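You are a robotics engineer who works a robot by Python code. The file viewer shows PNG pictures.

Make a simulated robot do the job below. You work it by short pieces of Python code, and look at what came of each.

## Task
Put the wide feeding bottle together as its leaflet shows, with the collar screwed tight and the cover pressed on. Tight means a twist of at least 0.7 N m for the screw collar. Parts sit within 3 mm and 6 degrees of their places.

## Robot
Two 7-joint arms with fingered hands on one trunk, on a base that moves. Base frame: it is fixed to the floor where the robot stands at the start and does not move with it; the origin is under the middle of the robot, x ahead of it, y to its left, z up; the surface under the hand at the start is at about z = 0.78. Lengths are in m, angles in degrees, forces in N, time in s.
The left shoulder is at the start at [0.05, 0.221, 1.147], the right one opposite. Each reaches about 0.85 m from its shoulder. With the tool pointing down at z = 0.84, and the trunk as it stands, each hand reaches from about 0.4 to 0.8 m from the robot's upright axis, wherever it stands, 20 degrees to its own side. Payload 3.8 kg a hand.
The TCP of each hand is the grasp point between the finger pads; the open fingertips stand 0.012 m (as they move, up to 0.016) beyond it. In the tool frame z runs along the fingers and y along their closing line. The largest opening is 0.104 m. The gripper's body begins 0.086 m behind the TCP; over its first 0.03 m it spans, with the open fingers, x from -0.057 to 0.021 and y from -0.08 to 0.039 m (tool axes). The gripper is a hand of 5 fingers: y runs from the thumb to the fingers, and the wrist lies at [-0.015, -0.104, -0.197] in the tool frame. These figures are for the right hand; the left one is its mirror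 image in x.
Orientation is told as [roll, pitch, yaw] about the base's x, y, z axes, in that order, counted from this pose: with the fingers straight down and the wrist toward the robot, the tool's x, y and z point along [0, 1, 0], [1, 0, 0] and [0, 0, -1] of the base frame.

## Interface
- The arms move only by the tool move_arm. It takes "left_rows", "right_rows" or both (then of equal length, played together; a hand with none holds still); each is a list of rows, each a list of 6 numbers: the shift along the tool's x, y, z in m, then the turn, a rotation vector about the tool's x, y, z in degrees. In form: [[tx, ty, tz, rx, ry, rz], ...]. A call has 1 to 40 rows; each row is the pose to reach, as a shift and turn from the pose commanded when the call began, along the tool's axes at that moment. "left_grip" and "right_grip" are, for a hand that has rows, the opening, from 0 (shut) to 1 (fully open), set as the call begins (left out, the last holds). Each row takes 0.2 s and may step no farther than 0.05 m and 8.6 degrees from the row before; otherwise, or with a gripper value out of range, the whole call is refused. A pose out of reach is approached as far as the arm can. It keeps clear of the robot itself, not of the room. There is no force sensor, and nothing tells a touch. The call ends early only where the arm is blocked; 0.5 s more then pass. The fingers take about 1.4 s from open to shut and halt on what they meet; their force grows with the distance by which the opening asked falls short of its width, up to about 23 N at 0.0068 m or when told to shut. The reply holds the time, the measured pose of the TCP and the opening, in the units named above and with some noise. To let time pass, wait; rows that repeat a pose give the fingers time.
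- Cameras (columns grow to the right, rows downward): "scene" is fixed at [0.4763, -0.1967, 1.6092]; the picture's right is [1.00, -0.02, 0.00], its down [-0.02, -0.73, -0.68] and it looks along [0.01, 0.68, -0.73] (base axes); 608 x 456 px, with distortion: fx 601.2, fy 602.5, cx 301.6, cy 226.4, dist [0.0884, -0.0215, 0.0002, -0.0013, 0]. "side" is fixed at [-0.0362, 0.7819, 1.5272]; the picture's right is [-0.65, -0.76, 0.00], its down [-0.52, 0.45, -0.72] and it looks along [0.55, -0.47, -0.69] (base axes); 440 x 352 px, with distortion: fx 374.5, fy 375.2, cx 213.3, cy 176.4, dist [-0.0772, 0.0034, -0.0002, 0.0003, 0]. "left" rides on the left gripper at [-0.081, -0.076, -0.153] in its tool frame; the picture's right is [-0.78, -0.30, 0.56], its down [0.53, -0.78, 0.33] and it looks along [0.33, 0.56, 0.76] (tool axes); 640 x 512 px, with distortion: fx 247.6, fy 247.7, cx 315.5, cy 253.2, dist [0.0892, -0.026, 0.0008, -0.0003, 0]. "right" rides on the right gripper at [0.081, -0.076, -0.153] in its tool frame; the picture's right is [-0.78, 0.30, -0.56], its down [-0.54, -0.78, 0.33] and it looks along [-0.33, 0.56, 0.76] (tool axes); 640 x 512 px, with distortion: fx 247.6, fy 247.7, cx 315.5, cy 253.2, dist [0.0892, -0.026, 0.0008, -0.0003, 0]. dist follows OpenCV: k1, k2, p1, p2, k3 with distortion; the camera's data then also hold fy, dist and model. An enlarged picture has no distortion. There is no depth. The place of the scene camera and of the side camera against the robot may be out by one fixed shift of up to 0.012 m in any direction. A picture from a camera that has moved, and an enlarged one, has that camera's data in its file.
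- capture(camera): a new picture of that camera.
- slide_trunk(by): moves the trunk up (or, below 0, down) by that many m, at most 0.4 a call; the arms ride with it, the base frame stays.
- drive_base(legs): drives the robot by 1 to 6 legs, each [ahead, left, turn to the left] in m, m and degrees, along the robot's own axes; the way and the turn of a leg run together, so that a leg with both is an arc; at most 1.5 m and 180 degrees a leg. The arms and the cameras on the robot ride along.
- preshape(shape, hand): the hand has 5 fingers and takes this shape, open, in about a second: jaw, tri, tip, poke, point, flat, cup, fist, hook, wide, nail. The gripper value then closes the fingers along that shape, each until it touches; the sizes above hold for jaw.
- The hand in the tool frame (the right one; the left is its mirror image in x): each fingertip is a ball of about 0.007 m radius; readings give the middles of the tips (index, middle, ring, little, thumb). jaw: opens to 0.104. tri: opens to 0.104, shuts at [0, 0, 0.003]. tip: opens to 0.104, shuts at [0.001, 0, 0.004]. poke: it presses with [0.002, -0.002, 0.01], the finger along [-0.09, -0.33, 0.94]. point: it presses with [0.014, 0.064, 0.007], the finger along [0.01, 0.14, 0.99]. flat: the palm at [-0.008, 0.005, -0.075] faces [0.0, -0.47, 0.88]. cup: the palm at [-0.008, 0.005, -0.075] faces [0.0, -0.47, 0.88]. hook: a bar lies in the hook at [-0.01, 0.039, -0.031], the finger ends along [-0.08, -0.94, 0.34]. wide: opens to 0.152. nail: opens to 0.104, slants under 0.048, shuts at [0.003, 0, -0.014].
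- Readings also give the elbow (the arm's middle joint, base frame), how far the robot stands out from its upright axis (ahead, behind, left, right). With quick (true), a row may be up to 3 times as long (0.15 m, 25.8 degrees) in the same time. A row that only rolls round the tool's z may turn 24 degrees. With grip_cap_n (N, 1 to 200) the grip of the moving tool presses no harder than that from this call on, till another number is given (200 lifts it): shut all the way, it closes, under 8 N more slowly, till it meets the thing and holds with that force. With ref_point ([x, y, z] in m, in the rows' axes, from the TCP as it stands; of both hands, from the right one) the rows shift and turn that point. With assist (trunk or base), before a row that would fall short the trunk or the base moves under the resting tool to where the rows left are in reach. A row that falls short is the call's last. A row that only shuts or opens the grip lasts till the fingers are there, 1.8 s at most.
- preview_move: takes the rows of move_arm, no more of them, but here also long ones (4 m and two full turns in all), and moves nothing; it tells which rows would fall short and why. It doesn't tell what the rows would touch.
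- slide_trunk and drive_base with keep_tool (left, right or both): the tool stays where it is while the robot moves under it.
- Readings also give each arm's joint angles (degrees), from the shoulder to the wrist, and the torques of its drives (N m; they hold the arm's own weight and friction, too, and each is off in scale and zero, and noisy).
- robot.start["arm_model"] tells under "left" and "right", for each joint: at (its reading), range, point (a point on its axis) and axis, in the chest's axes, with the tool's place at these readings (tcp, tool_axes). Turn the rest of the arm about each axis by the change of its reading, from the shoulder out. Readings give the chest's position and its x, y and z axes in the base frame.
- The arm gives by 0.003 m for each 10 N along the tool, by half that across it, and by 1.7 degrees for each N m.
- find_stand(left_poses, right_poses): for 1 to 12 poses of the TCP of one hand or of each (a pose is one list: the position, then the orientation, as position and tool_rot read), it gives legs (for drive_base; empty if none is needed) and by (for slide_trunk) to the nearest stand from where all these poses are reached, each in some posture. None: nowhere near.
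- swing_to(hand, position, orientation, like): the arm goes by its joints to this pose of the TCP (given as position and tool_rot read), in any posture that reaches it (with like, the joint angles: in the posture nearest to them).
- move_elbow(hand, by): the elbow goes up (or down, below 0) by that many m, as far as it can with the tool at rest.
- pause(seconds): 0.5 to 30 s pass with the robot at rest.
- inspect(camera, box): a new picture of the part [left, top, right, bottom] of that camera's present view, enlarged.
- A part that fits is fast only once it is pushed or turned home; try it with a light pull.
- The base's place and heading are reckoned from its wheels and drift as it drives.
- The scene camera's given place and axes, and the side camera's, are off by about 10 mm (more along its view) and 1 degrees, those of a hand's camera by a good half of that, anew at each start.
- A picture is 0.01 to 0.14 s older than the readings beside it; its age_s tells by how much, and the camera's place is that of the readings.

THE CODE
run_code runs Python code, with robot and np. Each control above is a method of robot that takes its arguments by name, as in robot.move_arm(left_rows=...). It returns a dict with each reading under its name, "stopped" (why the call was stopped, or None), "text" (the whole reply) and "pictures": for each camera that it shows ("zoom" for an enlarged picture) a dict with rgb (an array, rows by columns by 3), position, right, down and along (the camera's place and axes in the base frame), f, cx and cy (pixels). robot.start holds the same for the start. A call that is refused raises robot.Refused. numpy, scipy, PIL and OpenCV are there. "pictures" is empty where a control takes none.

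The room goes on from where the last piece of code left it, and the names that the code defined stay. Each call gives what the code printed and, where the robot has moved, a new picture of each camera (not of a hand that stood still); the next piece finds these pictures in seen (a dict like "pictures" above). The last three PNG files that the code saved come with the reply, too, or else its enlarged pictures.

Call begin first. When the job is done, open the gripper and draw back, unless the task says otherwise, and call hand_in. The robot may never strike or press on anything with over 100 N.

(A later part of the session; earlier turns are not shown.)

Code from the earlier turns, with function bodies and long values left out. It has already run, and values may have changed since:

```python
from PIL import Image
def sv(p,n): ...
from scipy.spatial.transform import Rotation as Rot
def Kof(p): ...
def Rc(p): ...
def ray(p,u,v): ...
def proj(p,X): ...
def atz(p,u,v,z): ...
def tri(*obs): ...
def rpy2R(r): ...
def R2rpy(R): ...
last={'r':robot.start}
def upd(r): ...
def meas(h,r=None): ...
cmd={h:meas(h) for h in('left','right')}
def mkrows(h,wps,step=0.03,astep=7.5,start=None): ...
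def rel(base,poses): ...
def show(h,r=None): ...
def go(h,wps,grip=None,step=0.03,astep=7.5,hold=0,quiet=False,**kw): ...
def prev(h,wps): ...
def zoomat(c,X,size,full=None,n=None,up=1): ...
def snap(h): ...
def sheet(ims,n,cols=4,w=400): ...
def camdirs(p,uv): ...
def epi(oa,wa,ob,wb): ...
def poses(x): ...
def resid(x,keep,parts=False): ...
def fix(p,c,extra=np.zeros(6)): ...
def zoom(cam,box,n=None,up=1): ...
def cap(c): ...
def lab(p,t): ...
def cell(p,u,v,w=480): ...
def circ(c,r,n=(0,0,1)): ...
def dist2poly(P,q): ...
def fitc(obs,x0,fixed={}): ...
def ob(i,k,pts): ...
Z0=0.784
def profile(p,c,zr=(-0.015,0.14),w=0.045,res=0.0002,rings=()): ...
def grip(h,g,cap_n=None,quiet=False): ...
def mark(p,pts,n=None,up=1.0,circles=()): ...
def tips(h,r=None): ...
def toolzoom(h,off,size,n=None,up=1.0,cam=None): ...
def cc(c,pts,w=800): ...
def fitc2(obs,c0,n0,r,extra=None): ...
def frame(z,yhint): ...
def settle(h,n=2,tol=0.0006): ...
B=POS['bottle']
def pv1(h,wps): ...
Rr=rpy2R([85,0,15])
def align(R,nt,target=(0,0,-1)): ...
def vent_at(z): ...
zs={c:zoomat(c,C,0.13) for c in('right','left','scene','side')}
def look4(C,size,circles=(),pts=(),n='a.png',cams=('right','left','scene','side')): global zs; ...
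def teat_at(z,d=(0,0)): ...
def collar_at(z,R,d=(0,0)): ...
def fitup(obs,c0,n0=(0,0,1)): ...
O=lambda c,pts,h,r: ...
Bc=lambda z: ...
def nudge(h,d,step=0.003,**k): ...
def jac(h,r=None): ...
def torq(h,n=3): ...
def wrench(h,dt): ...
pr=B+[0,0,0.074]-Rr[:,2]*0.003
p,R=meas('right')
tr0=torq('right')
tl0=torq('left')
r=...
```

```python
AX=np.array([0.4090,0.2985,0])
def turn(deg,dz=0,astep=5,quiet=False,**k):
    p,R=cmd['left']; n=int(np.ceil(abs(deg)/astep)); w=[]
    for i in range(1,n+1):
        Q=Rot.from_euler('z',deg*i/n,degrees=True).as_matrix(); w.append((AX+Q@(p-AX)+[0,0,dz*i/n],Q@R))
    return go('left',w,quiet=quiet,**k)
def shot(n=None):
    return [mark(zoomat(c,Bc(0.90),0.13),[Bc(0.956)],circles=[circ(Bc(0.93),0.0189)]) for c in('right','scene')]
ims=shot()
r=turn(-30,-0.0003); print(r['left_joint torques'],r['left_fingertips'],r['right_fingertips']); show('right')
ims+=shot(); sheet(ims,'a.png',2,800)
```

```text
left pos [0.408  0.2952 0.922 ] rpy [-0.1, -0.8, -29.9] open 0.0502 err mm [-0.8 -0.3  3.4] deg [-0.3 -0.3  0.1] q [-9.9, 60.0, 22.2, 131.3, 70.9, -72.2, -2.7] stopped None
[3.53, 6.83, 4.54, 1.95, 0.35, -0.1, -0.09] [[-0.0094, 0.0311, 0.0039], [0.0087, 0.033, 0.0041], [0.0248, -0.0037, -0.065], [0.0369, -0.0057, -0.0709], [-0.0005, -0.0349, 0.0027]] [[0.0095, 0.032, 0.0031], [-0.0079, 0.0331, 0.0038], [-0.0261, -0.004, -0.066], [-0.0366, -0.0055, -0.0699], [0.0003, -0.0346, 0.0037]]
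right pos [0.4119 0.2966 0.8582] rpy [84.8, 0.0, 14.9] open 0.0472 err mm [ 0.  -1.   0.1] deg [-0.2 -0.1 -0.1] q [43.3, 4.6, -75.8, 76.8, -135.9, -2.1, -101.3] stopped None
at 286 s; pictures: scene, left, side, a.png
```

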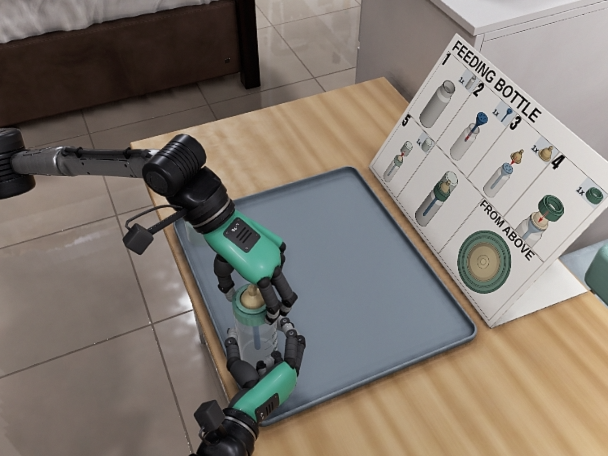

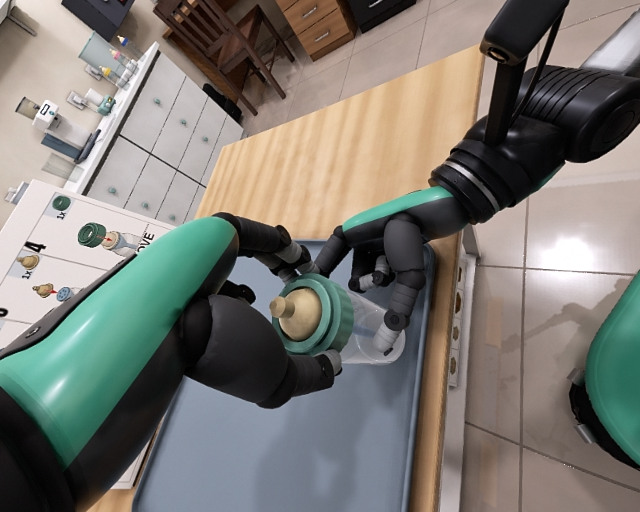

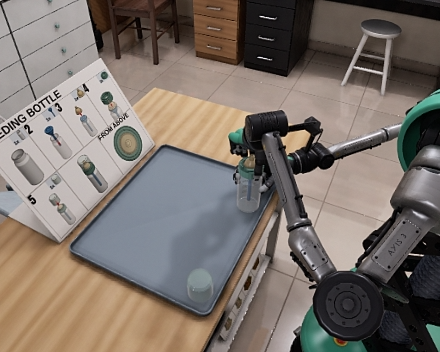

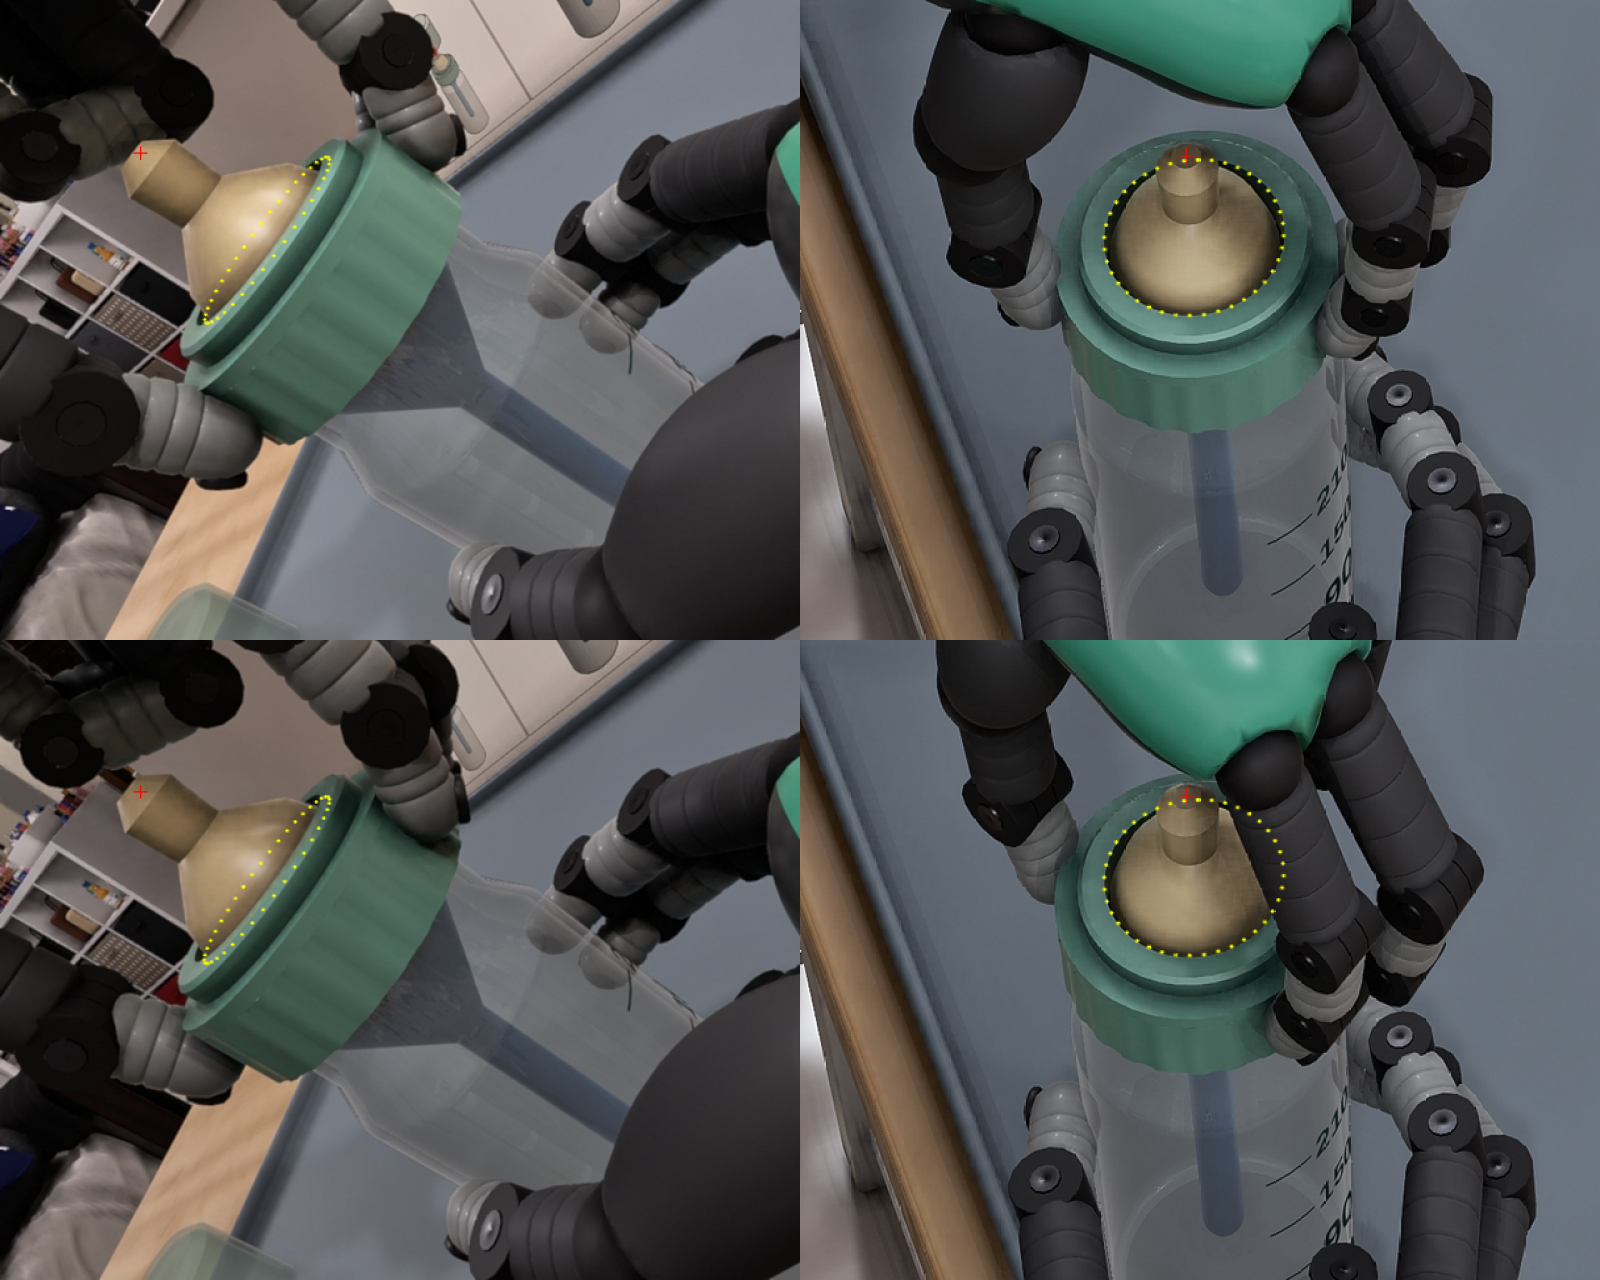

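```python
ims=[]
for k in range(2):
    r=turn(-30,0); print(r['left_joint torques'],r['left_fingertips'],r['right_fingertips']); show('right')
    ims+=shot()
    if r['stopped']: break
sheet(ims,'a.png',2,800)
```

```text
left pos [0.4082 0.2935 0.9213] rpy [0.3, -0.7, -59.8] open 0.0502 err mm [ 0.9 -2.5  2.7] deg [-0.1 -0.4  0.2] q [-0.2, 65.7, 13.5, 119.7, 93.2, -75.2, -37.2] stopped None
[5.56, 8.26, 5.08, 1.7, 0.37, 0.26, -0.07] [[-0.0088, 0.0301, 0.0047], [0.0088, 0.0323, 0.0048], [0.0248, -0.0037, -0.065], [0.0369, -0.0057, -0.0709], [0.0004, -0.0349, 0.0029]] [[0.0095, 0.032, 0.0031], [-0.0079, 0.0331, 0.0038], [-0.0261, -0.004, -0.066], [-0.0366, -0.0055, -0.0699], [0.0003, -0.0346, 0.0037]]
right pos [0.4119 0.2955 0.8581] rpy [84.8, 0.0, 14.9] open 0.0472 err mm [ 0.  -2.1  0. ] deg [-0.2 -0.1 -0.1] q [43.4, 4.6, -76.0, 76.7, -135.9, -2.3, -101.2] stopped None
left pos [0.4052 0.2963 0.9216] rpy [0.0, -0.5, -89.8] open 0.0501 err mm [-1.1 -0.9  3. ] deg [-0.1 -0.   0.2] q [23.4, 64.0, -7.2, 107.2, 103.3, -91.5, -64.9] stopped None
[7.18, 7.48, 5.97, 1.97, 0.55, 0.23, -0.11] [[-0.0088, 0.0301, 0.0047], [0.0088, 0.0323, 0.0048], [0.0248, -0.0037, -0.065], [0.0369, -0.0057, -0.0709], [0.0004, -0.0349, 0.0029]] [[0.0095, 0.032, 0.0031], [-0.0079, 0.0331, 0.0038], [-0.0261, -0.004, -0.066], [-0.0366, -0.0055, -0.0699], [0.0003, -0.0346, 0.0037]]
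right pos [0.4119 0.2954 0.8581] rpy [84.8, 0.0, 14.9] open 0.0472 err mm [ 0.  -2.2  0. ] deg [-0.2 -0.1 -0.1] q [43.4, 4.7, -76.0, 76.7, -135.9, -2.3, -101.2] stopped None
at 289 s; pictures: scene, left, side, a.png
```

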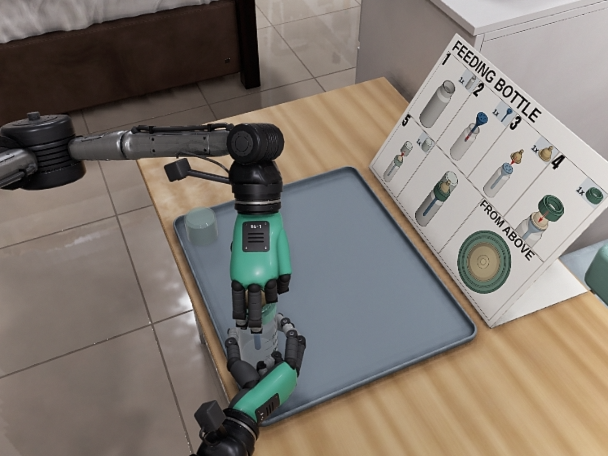

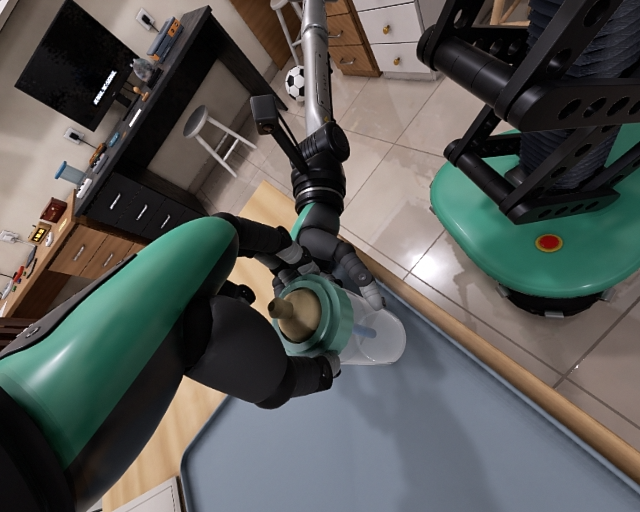

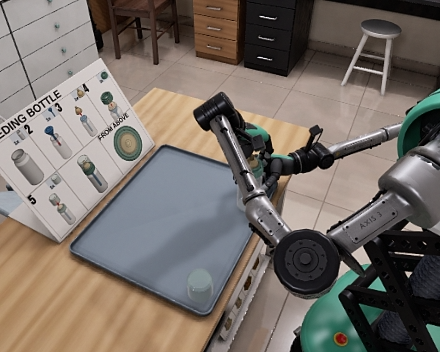

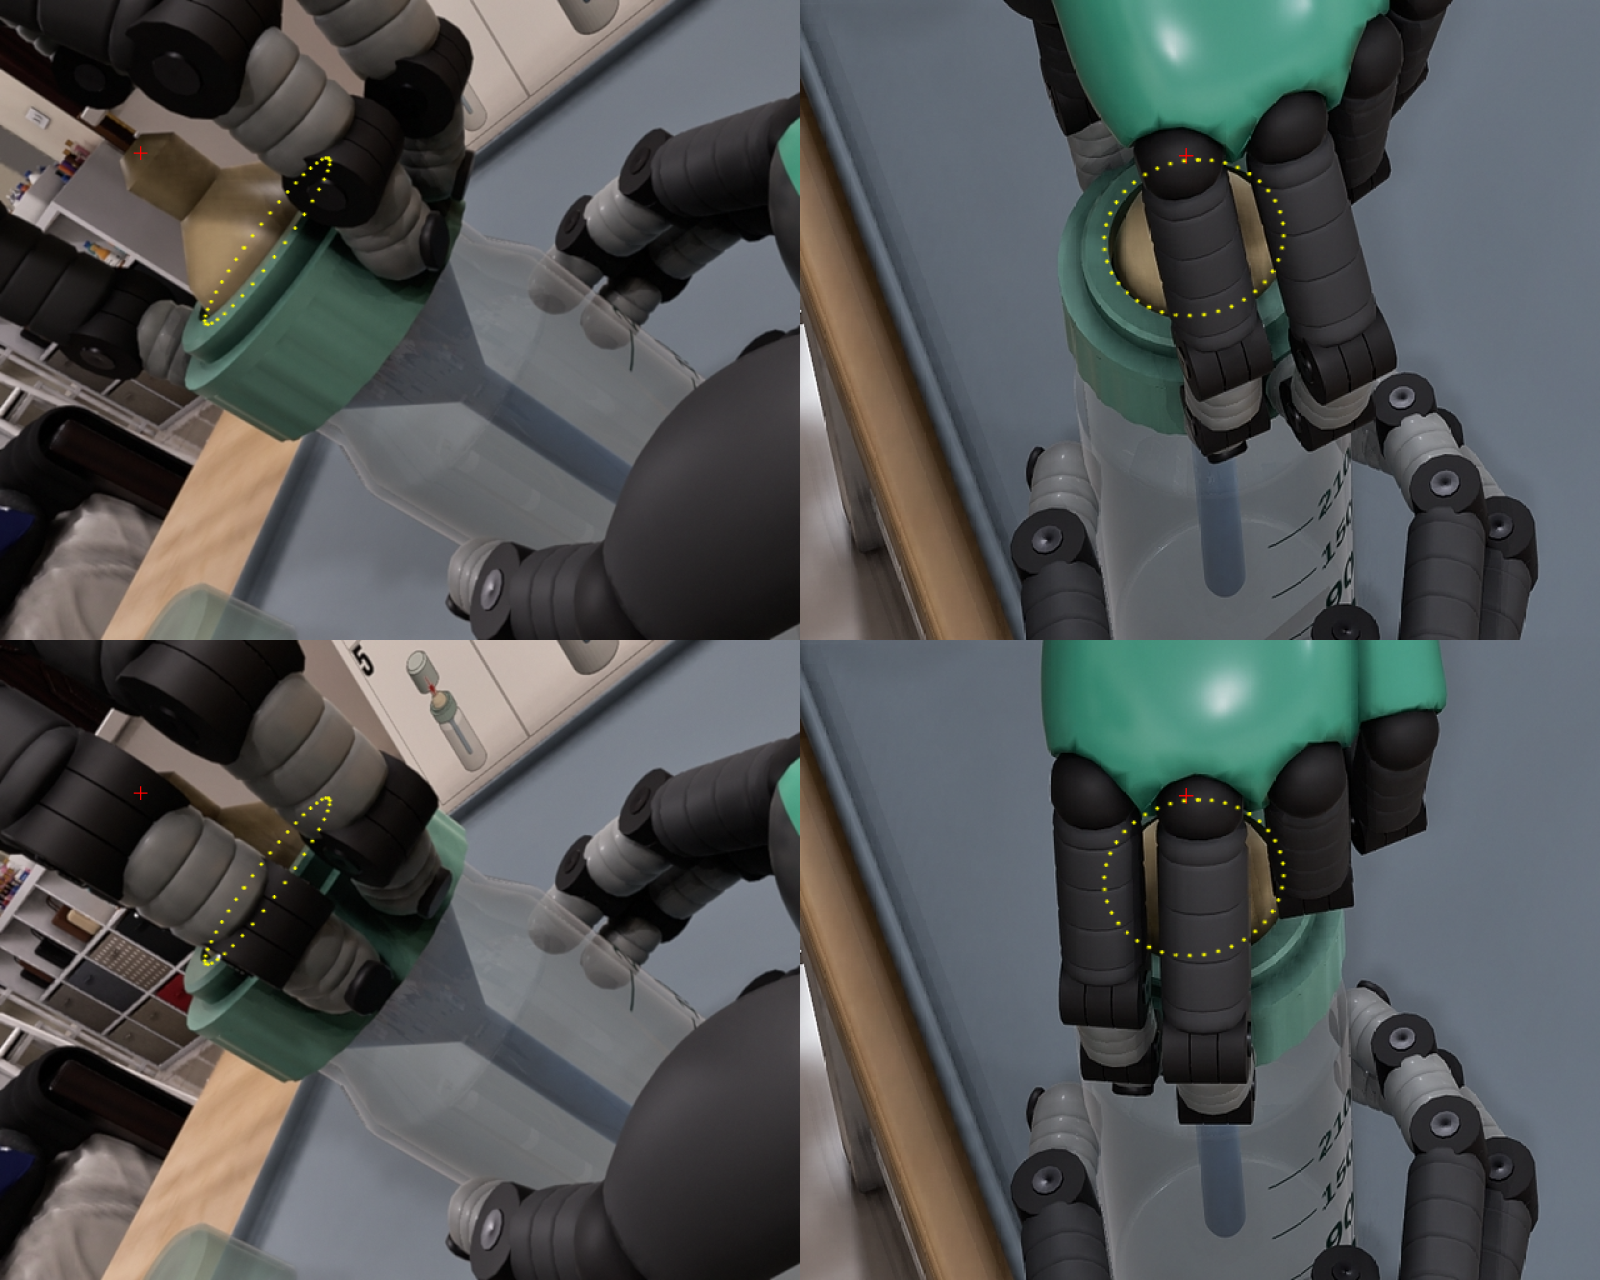

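```python
def over(yaw,z): 
    R=rpy2R([0,0,yaw]); return (np.array([AX[0],AX[1],z])-R@np.array([0.0,-0.0015,0]),R)
def yawnow(): return R2rpy(cmd['left'][1])[2]
def swing(y1,z,**k):
    y0=yawnow(); n=int(np.ceil(abs(y1-y0)/7.5)) or 1
    return go('left',[over(y0+(y1-y0)*i/n,z) for i in range(1,n+1)],astep=8.4,**k)
def prof(): 
    return profile(zoomat('right',Bc(0.915),0.10),Bc(Z0),(0.09,0.18),0.04,0.00015)
r=nudge('left',[0,0,0.002],quiet=True)
grip('left',0.74)
r=swing(30,0.920); print(r['left_elbow'])
PR=[prof()]
Image.fromarray(PR[0]).save('b.png')
look4(Bc(0.92),0.11,[circ(Bc(0.93),0.0189)],[Bc(0.956)])
```

```text
left g 0.74 open 0.0779 [[-8.0, 44.8, 4.2], [9.2, 44.6, 3.6], [25.4, -6.9, -55.3], [36.1, -7.8, -63.1], [-0.7, -47.0, 3.2]] None
left pos [0.4101 0.2972 0.9198] rpy [0.0, 0.0, 29.9] open 0.0779 err mm [-0.2 -2.  -0.2] deg [ 0.   0.  -0.1] q [12.6, 64.6, -8.1, 140.2, 34.6, -98.2, 71.6] stopped None
[0.0889, 0.4836, 1.0269]
at 296 s; pictures: scene, left, side, b.png, a.png
```

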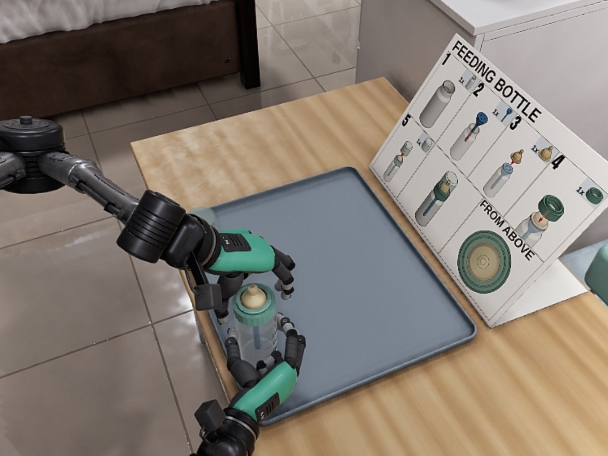

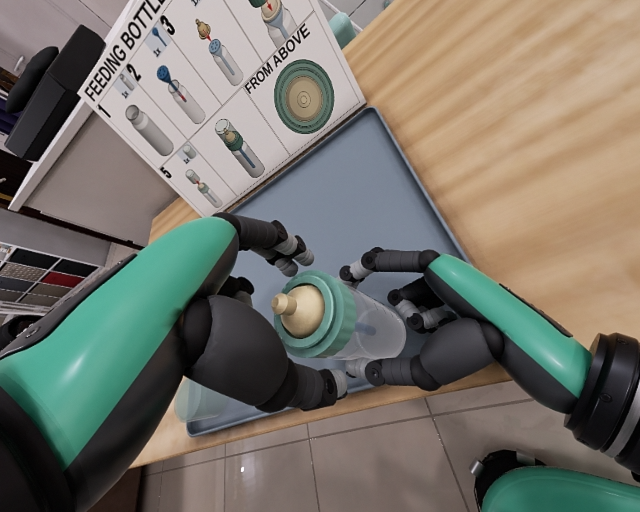

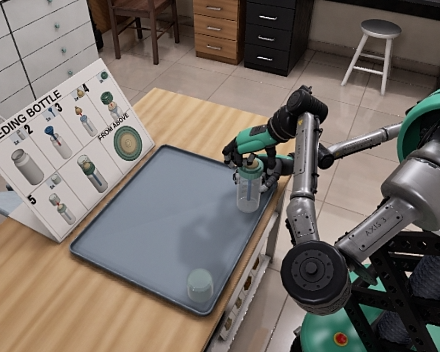

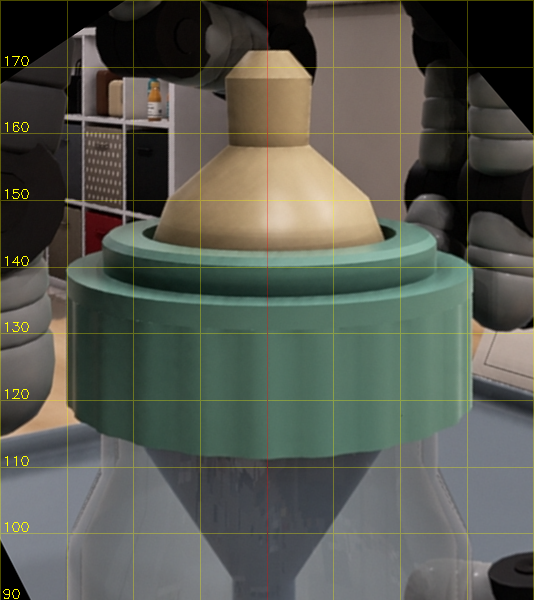

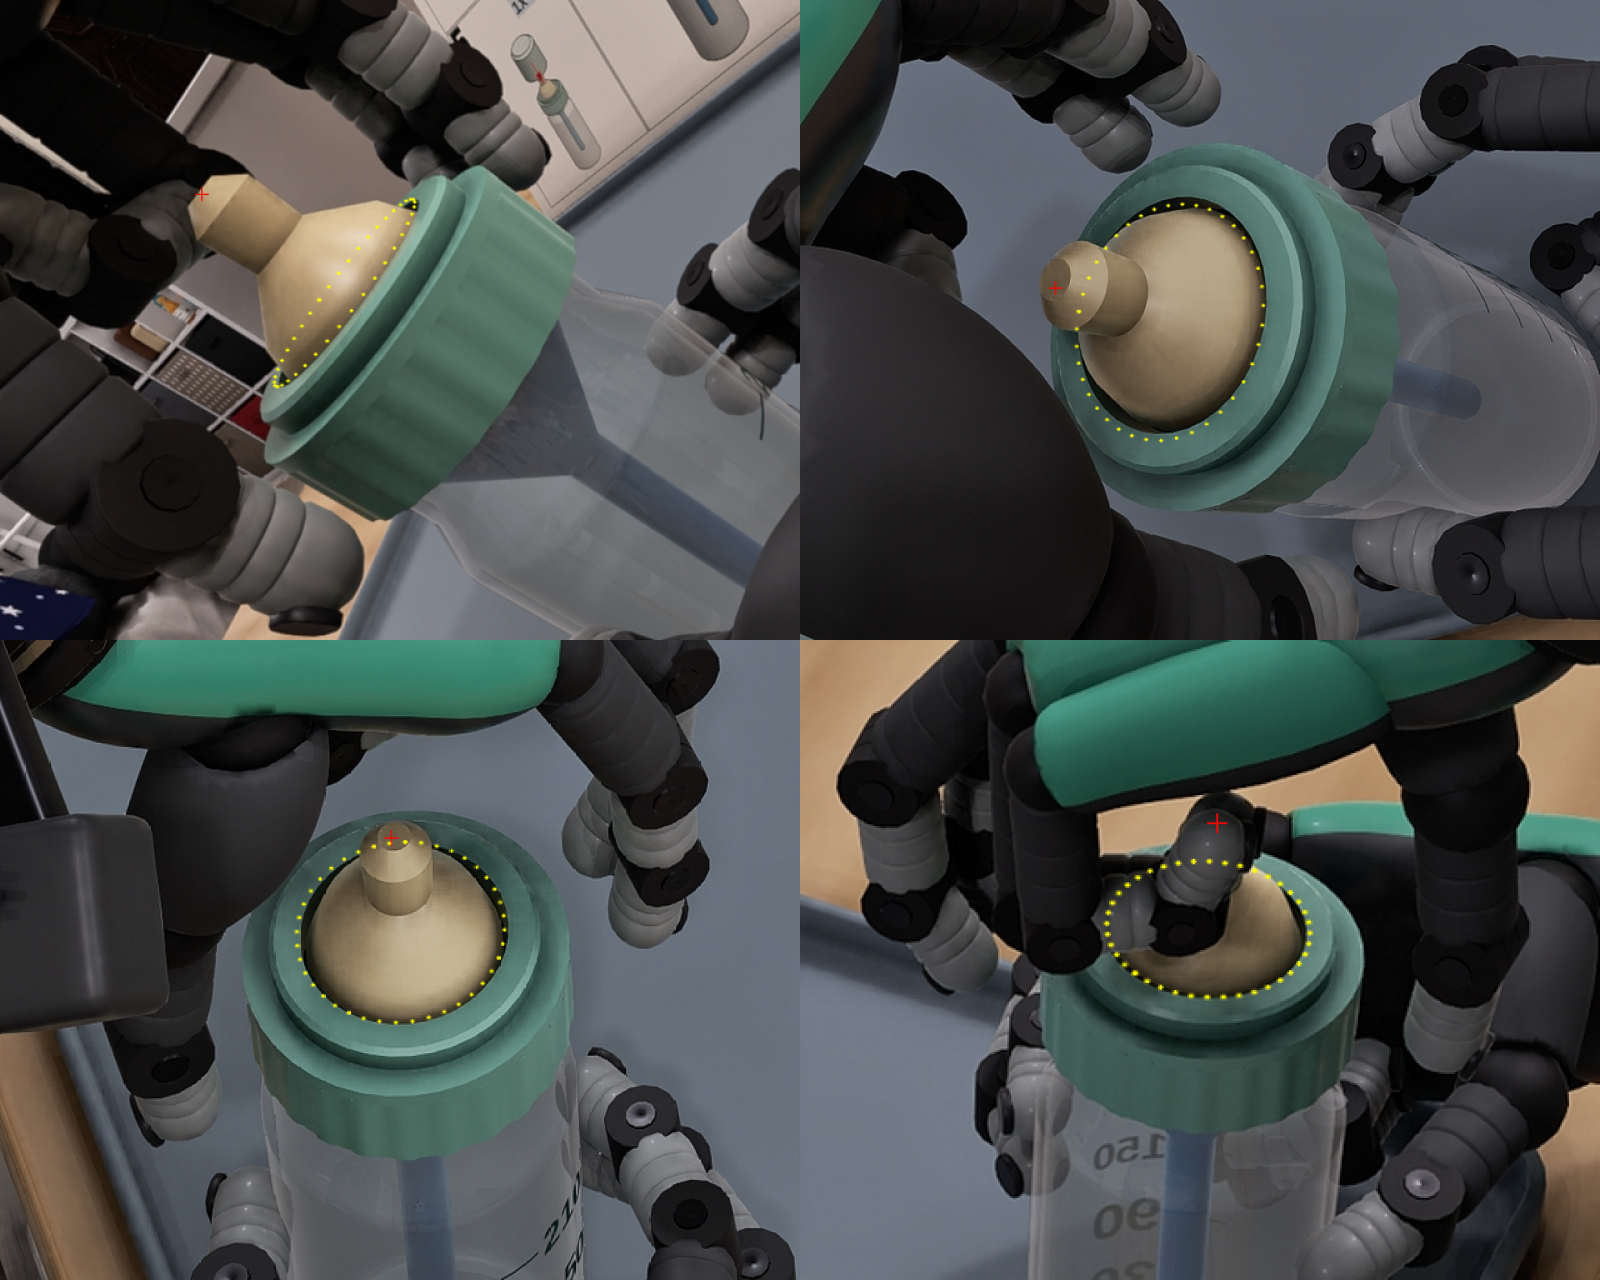

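```python
def yerr(h):
    p,R=meas(h); return np.degrees(Rot.from_matrix(R@cmd[h][1].T).as_rotvec())[2]
def stat(tag=''):
    r=last['r']; print(tag,'yaw %.1f'%yawnow(),'errL %.2f errR %.2f'%(yerr('left'),yerr('right')),'dpL',np.round((meas('left')[0]-cmd['left'][0])*1000,1),'tauL',r['left_joint torques'][4:],'open',r['left_opening'],r['right_opening'],'tipsL',np.round(np.array(r['left_fingertips'])[[0,1,4]]*1000).astype(int).tolist(),'tipsR',np.round(np.array(r['right_fingertips'])[[0,1,4]]*1000).astype(int).tolist())
def stroke(y1,step=20,pitch=0.004,lim=0.9):
    while yawnow()>y1+0.5:
        d=max(-step,y1-yawnow()); r=turn(d,d/360*pitch,quiet=True); stat()
        if r['stopped'] or yerr('left')>lim: return False
    return True
r=nudge('left',[0,0.0012,-0.0008],quiet=True)
grip('left',0.62,quiet=True); grip('left',0,cap_n=200); stat()
ok=stroke(-90)
ims=shot(); sheet(ims,'a.png',2,800)
```

```text
left g 0 open 0.0476 [[-9.1, 31.9, 4.1], [8.3, 31.9, 4.1], [25.4, -7.8, -63.1], [36.6, -6.3, -69.5], [-0.5, -35.4, 2.7]] None
 yaw 30.0 errL -0.10 errR 0.00 dpL [-0.4 -1.7  0.6] tauL [-0.92, 0.26, 0.03] open 0.0476 0.0472 tipsL [[-9, 32, 4], [8, 32, 4], [0, -35, 3]] tipsR [[10, 32, 3], [-8, 33, 4], [1, -35, 4]]
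 yaw 10.0 errL 0.10 errR -0.10 dpL [-0.6 -1.4  0.6] tauL [-0.83, 0.72, -0.02] open 0.0473 0.0472 tipsL [[-9, 32, 4], [8, 32, 4], [0, -35, 3]] tipsR [[10, 32, 3], [-8, 33, 4], [1, -35, 4]]
 yaw -10.0 errL 0.20 errR -0.10 dpL [ 1.   0.  -0.5] tauL [-0.48, 1.11, -0.03] open 0.0473 0.0472 tipsL [[-9, 32, 4], [8, 31, 4], [0, -35, 3]] tipsR [[10, 32, 3], [-8, 33, 4], [1, -35, 4]]
 yaw -30.0 errL -0.00 errR -0.10 dpL [-1.4  0.5  0.4] tauL [0.36, 0.85, 0.01] open 0.0473 0.0471 tipsL [[-9, 32, 4], [8, 31, 4], [0, -35, 3]] tipsR [[10, 32, 3], [-8, 33, 4], [1, -35, 4]]
 yaw -50.0 errL -0.10 errR -0.10 dpL [ 0.2 -0.7 -0. ] tauL [0.93, 0.67, 0.06] open 0.0469 0.0471 tipsL [[-8, 32, 4], [9, 32, 4], [0, -35, 3]] tipsR [[10, 32, 3], [-8, 33, 4], [1, -35, 3]]
 yaw -70.0 errL -0.20 errR -0.10 dpL [1.3 0.2 0.1] tauL [1.17, 0.55, 0.05] open 0.0468 0.047 tipsL [[-8, 31, 4], [9, 32, 4], [1, -34, 3]] tipsR [[10, 32, 3], [-8, 33, 3], [1, -35, 3]]
 yaw -90.0 errL 0.00 errR -0.10 dpL [ 1.8  0.2 -0.1] tauL [1.56, 0.36, 0.05] open 0.0467 0.047 tipsL [[-9, 31, 4], [9, 32, 4], [1, -34, 3]] tipsR [[10, 32, 3], [-8, 33, 3], [1, -35, 3]]
at 306 s; pictures: scene, left, side, a.png
```

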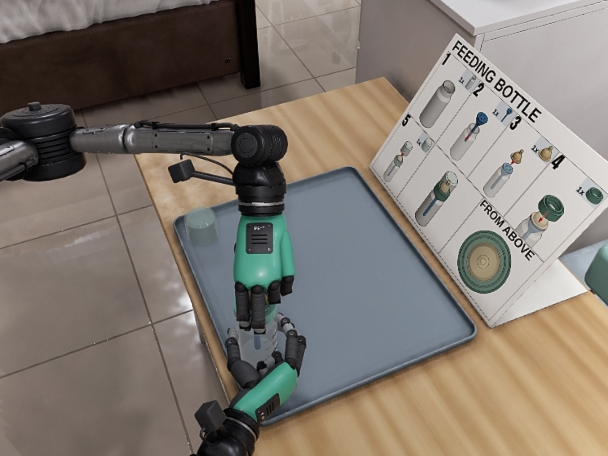

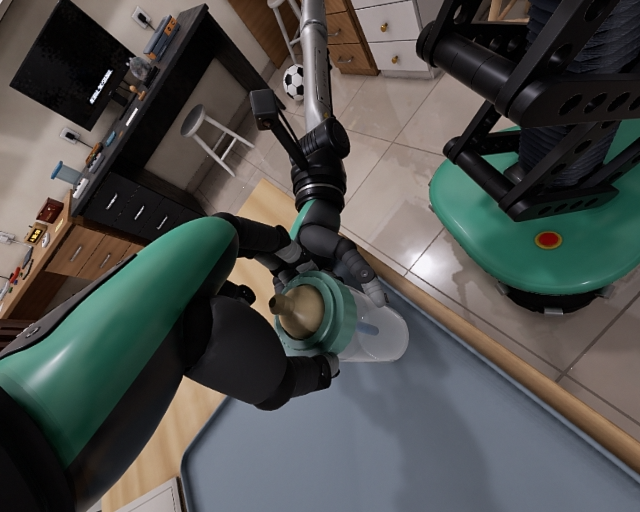

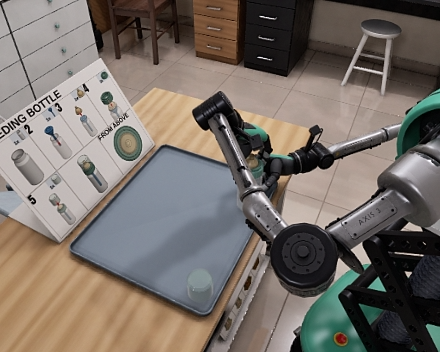

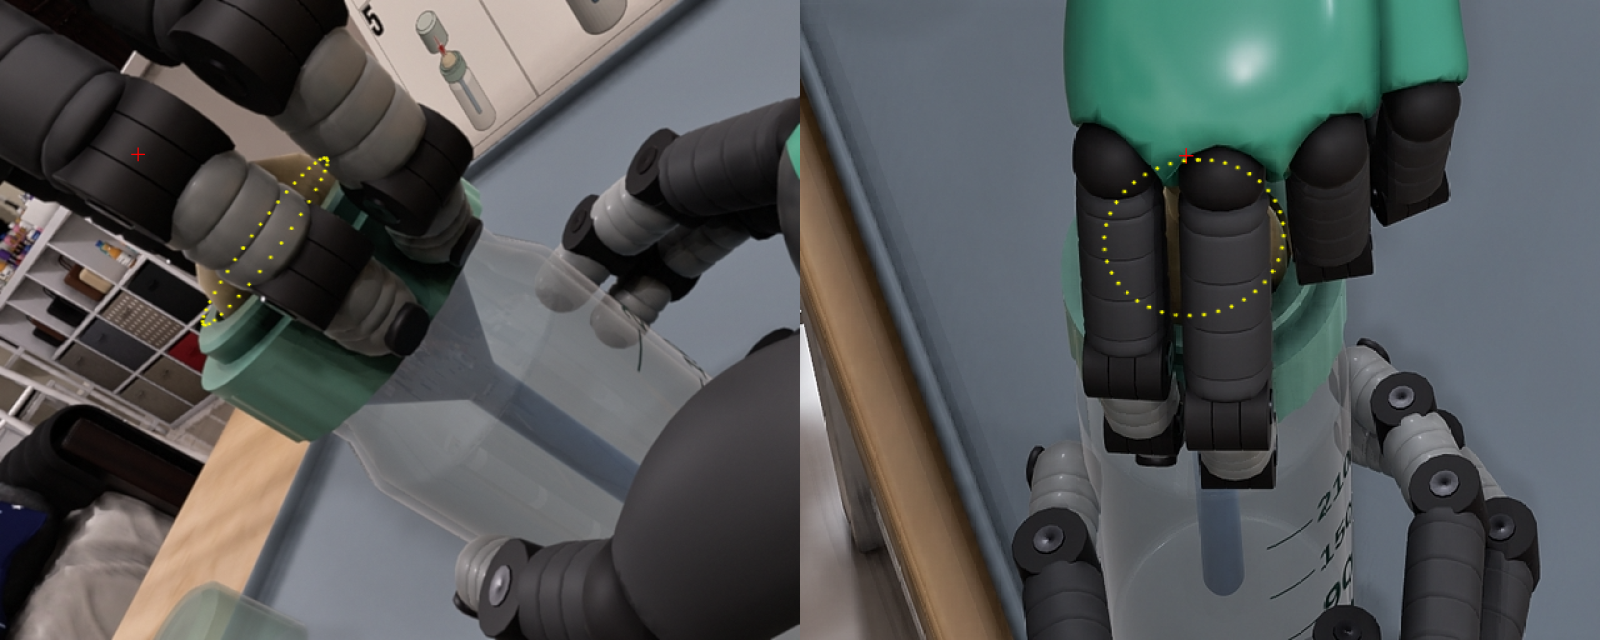

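```python
grip('left',0.74,quiet=True)
r=swing(30,0.9178)
PR.append(prof())
r=nudge('left',[0,0.0012,0],quiet=True)
grip('left',0.62,quiet=True); grip('left',0,cap_n=200); stat()
ok=stroke(-90,step=15)
Image.fromarray(np.hstack(PR)).save('b.png')
ims=shot(); sheet(ims,'a.png',2,800)
```

```text
left pos [0.4104 0.2983 0.9176] rpy [0.0, 0.0, 30.2] open 0.0761 err mm [ 0.1 -0.9 -0.2] deg [0.  0.  0.2] q [15.4, 71.4, -12.7, 140.1, 37.9, -94.1, 77.0] stopped None
left g 0 open 0.0478 [[-9.5, 32.0, 3.8], [9.0, 32.3, 3.9], [24.8, -7.3, -60.6], [35.3, -6.9, -66.8], [0.1, -34.5, 2.6]] None
 yaw 30.0 errL 0.10 errR 0.00 dpL [-0.4 -1.8 -0.1] tauL [-0.85, 0.05, -0.03] open 0.0478 0.0468 tipsL [[-10, 32, 4], [9, 32, 4], [0, -34, 3]] tipsR [[8, 33, 5], [-8, 33, 4], [1, -35, 3]]
 yaw 15.0 errL 0.10 errR -0.10 dpL [-0.9 -1.2  0.1] tauL [-0.91, 0.36, -0.05] open 0.047 0.0465 tipsL [[-10, 32, 4], [9, 32, 4], [-1, -35, 3]] tipsR [[9, 33, 5], [-8, 33, 4], [1, -35, 3]]
 yaw -0.0 errL 0.00 errR -0.10 dpL [-0.6 -0.7  0.1] tauL [-0.62, 0.88, -0.06] open 0.0468 0.0465 tipsL [[-10, 32, 4], [9, 32, 4], [-1, -35, 3]] tipsR [[9, 33, 5], [-8, 33, 4], [1, -35, 3]]
 yaw -15.0 errL 0.00 errR -0.10 dpL [-0.8 -1.2  0.7] tauL [-0.41, 1.31, 0.0] open 0.0468 0.0464 tipsL [[-10, 32, 4], [9, 32, 4], [-1, -35, 3]] tipsR [[8, 31, 4], [-8, 33, 4], [-1, -36, 3]]
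 yaw -30.0 errL 0.00 errR -0.10 dpL [-1.4 -1.4  1.1] tauL [0.33, 1.4, 0.07] open 0.0468 0.0464 tipsL [[-10, 32, 4], [9, 32, 4], [0, -34, 3]] tipsR [[8, 31, 4], [-8, 33, 4], [-1, -36, 3]]
 yaw -45.0 errL 0.10 errR -0.10 dpL [-1.  -0.3  1. ] tauL [0.52, 1.15, -0.02] open 0.0468 0.0464 tipsL [[-10, 32, 4], [9, 32, 4], [-1, -34, 3]] tipsR [[8, 31, 4], [-8, 33, 4], [-1, -36, 3]]
 yaw -60.0 errL -0.10 errR -0.10 dpL [-1.2 -0.4  1.1] tauL [1.16, 1.12, 0.01] open 0.0468 0.0464 tipsL [[-10, 32, 4], [9, 32, 4], [0, -34, 3]] tipsR [[8, 31, 4], [-8, 33, 4], [-1, -36, 3]]
 yaw -75.0 errL -0.00 errR -0.10 dpL [-0.2  1.2  0.2] tauL [1.05, 0.76, -0.05] open 0.0468 0.0465 tipsL [[-10, 32, 4], [9, 32, 4], [-1, -34, 3]] tipsR [[8, 31, 4], [-8, 33, 4], [-1, -36, 3]]
 yaw -90.0 errL 0.10 errR -0.10 dpL [0.5 1.1 0.2] tauL [1.52, 0.8, 0.05] open 0.0467 0.0465 tipsL [[-10, 32, 4], [9, 32, 4], [-1, -34, 3]] tipsR [[9, 33, 4], [-8, 33, 4], [-1, -36, 3]]
at 322 s; pictures: scene, side, b.png, a.png
```

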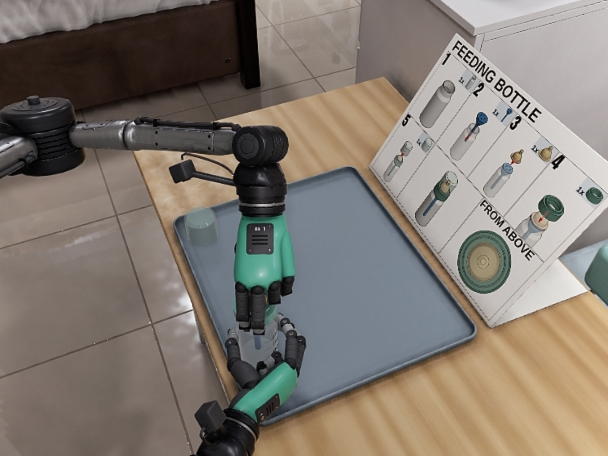

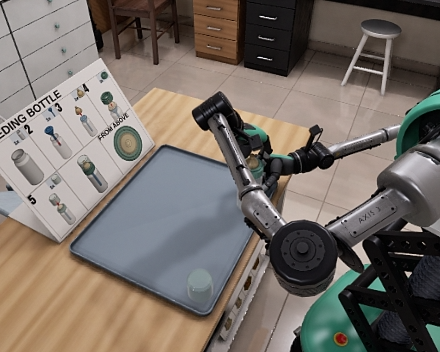

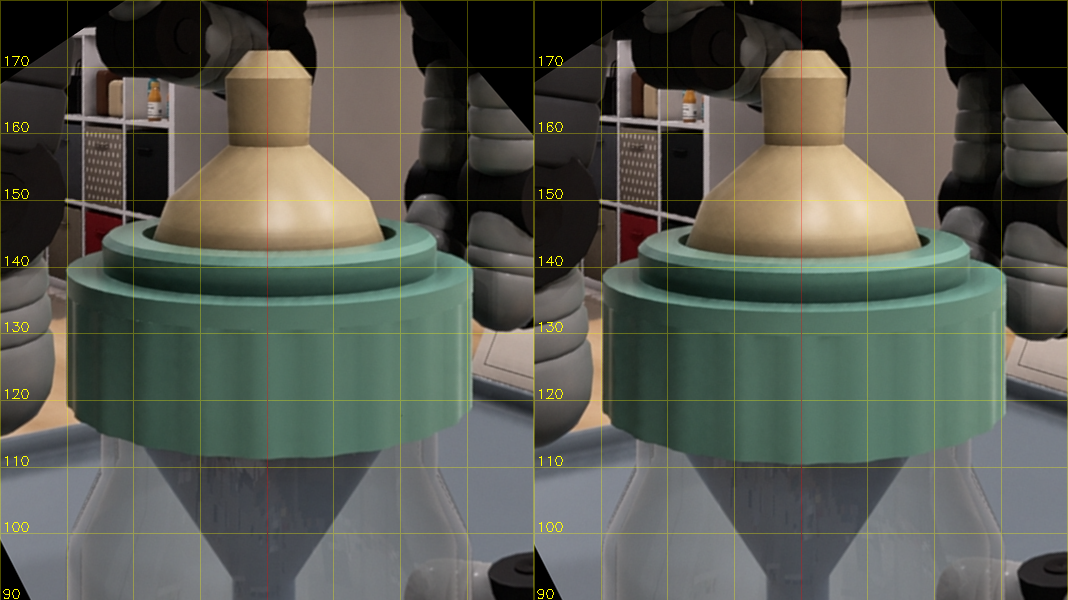

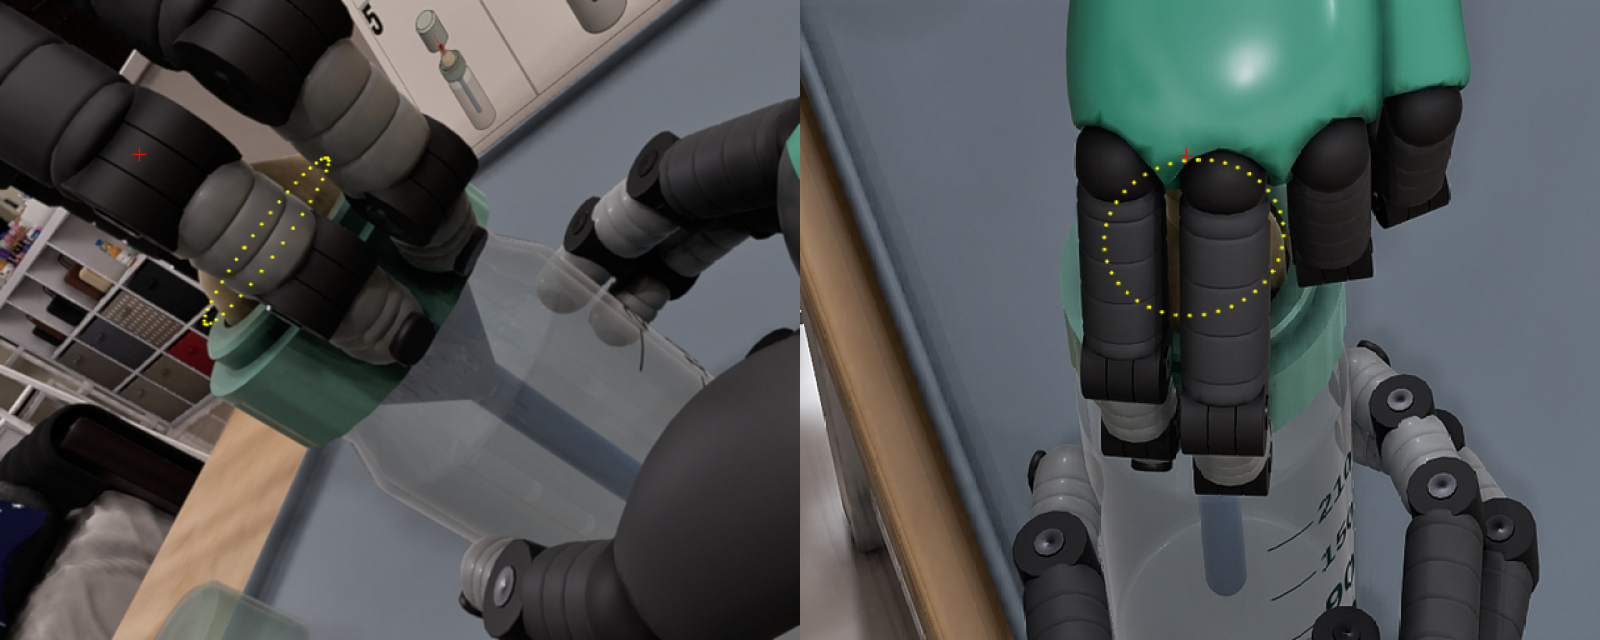

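```python
grip('left',0.74,quiet=True)
r=swing(30,0.9168)
PR.append(prof())
r=nudge('left',[0,0.0012,0],quiet=True)
grip('left',0.62,quiet=True); grip('left',0,cap_n=200); stat()
ok=stroke(-90,step=10,pitch=0.003,lim=0.6)
Image.fromarray(np.hstack(PR)).save('b.png')
ims=shot(); sheet(ims,'a.png',2,800)
```

```text
left pos [0.4097 0.2973 0.9175] rpy [-0.2, 0.1, 30.2] open 0.0767 err mm [-0.6 -1.9  0.7] deg [-0.2 -0.   0.2] q [15.9, 72.7, -13.1, 140.3, 39.0, -93.5, 78.0] stopped None
left g 0 open 0.0484 [[-7.9, 32.4, 4.3], [8.9, 32.6, 4.0], [24.7, -7.7, -60.1], [36.3, -6.8, -66.1], [0.0, -34.1, 3.1]] None
 yaw 30.0 errL -0.20 errR 0.10 dpL [ 0.2 -2.   0.6] tauL [-0.79, 0.02, -0.05] open 0.0484 0.0467 tipsL [[-8, 32, 4], [9, 33, 4], [0, -34, 3]] tipsR [[9, 32, 4], [-8, 33, 4], [0, -35, 4]]
 yaw 20.0 errL -0.20 errR -0.10 dpL [ 0.9 -1.5  0.1] tauL [-0.91, 0.34, 0.02] open 0.0472 0.0467 tipsL [[-9, 32, 3], [8, 32, 4], [-1, -34, 3]] tipsR [[9, 32, 4], [-10, 33, 4], [0, -35, 4]]
 yaw 10.0 errL 0.20 errR -0.10 dpL [ 0.7 -1.6 -0.3] tauL [-0.46, 0.42, 0.05] open 0.0472 0.0468 tipsL [[-9, 32, 3], [10, 32, 4], [-1, -34, 3]] tipsR [[9, 32, 4], [-10, 33, 4], [0, -35, 4]]
 yaw -0.0 errL 0.10 errR -0.10 dpL [-1.1 -0.   0.6] tauL [-0.22, 0.68, 0.06] open 0.0472 0.0468 tipsL [[-9, 32, 3], [10, 32, 4], [0, -34, 3]] tipsR [[9, 32, 4], [-10, 33, 4], [0, -35, 4]]
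 yaw -10.0 errL 0.00 errR -0.10 dpL [-1.  -1.5 -0.7] tauL [0.03, 1.05, 0.04] open 0.0472 0.0468 tipsL [[-9, 32, 3], [10, 32, 4], [0, -34, 3]] tipsR [[9, 32, 4], [-10, 33, 4], [0, -35, 4]]
 yaw -20.0 errL 0.20 errR -0.10 dpL [-1.2 -1.4 -0.6] tauL [0.31, 0.93, 0.05] open 0.0471 0.0468 tipsL [[-9, 32, 3], [10, 32, 4], [0, -34, 3]] tipsR [[9, 32, 4], [-10, 33, 4], [0, -35, 4]]
 yaw -30.0 errL -0.10 errR -0.10 dpL [-1.2 -1.  -0.6] tauL [0.38, 0.78, 0.05] open 0.0471 0.0468 tipsL [[-9, 32, 3], [10, 32, 4], [0, -34, 3]] tipsR [[9, 32, 4], [-10, 33, 4], [0, -35, 4]]
 yaw -40.0 errL -0.00 errR -0.10 dpL [-1.  -0.7 -0.7] tauL [0.81, 1.0, 0.04] open 0.0467 0.0468 tipsL [[-9, 32, 3], [8, 32, 4], [0, -34, 3]] tipsR [[9, 32, 4], [-10, 33, 4], [0, -35, 4]]
 yaw -50.0 errL 0.30 errR -0.10 dpL [-0.7 -0.3 -0.6] tauL [0.94, 0.83, 0.08] open 0.0467 0.0468 tipsL [[-9, 32, 3], [8, 32, 4], [0, -34, 3]] tipsR [[9, 32, 4], [-10, 33, 4], [0, -35, 4]]
 yaw -60.0 errL 0.30 errR -0.10 dpL [-0.  -0.6  0. ] tauL [1.13, 0.56, 0.03] open 0.0464 0.0468 tipsL [[-9, 32, 3], [8, 32, 4], [-1, -35, 3]] tipsR [[9, 32, 4], [-10, 33, 4], [0, -35, 4]]
 yaw -70.0 errL 0.10 errR -0.00 dpL [ 0.4 -1.2 -0.1] tauL [1.16, 0.25, 0.04] open 0.0464 0.0465 tipsL [[-9, 31, 4], [8, 31, 4], [-1, -36, 3]] tipsR [[9, 32, 4], [-10, 33, 4], [0, -35, 4]]
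 yaw -80.0 errL -0.10 errR -0.10 dpL [ 0.3 -1.1  0. ] tauL [1.47, -0.05, 0.05] open 0.0464 0.0464 tipsL [[-9, 31, 4], [8, 31, 4], [-1, -36, 3]] tipsR [[9, 32, 4], [-8, 33, 4], [0, -35, 4]]
 yaw -90.0 errL 0.30 errR -0.10 dpL [ 0.4 -1.2 -0.2] tauL [1.6, -0.3, 0.08] open 0.0461 0.0464 tipsL [[-9, 31, 4], [8, 31, 4], [-1, -36, 3]] tipsR [[9, 32, 4], [-8, 32, 4], [0, -35, 4]]
at 341 s; pictures: scene, side, b.png, a.png
```

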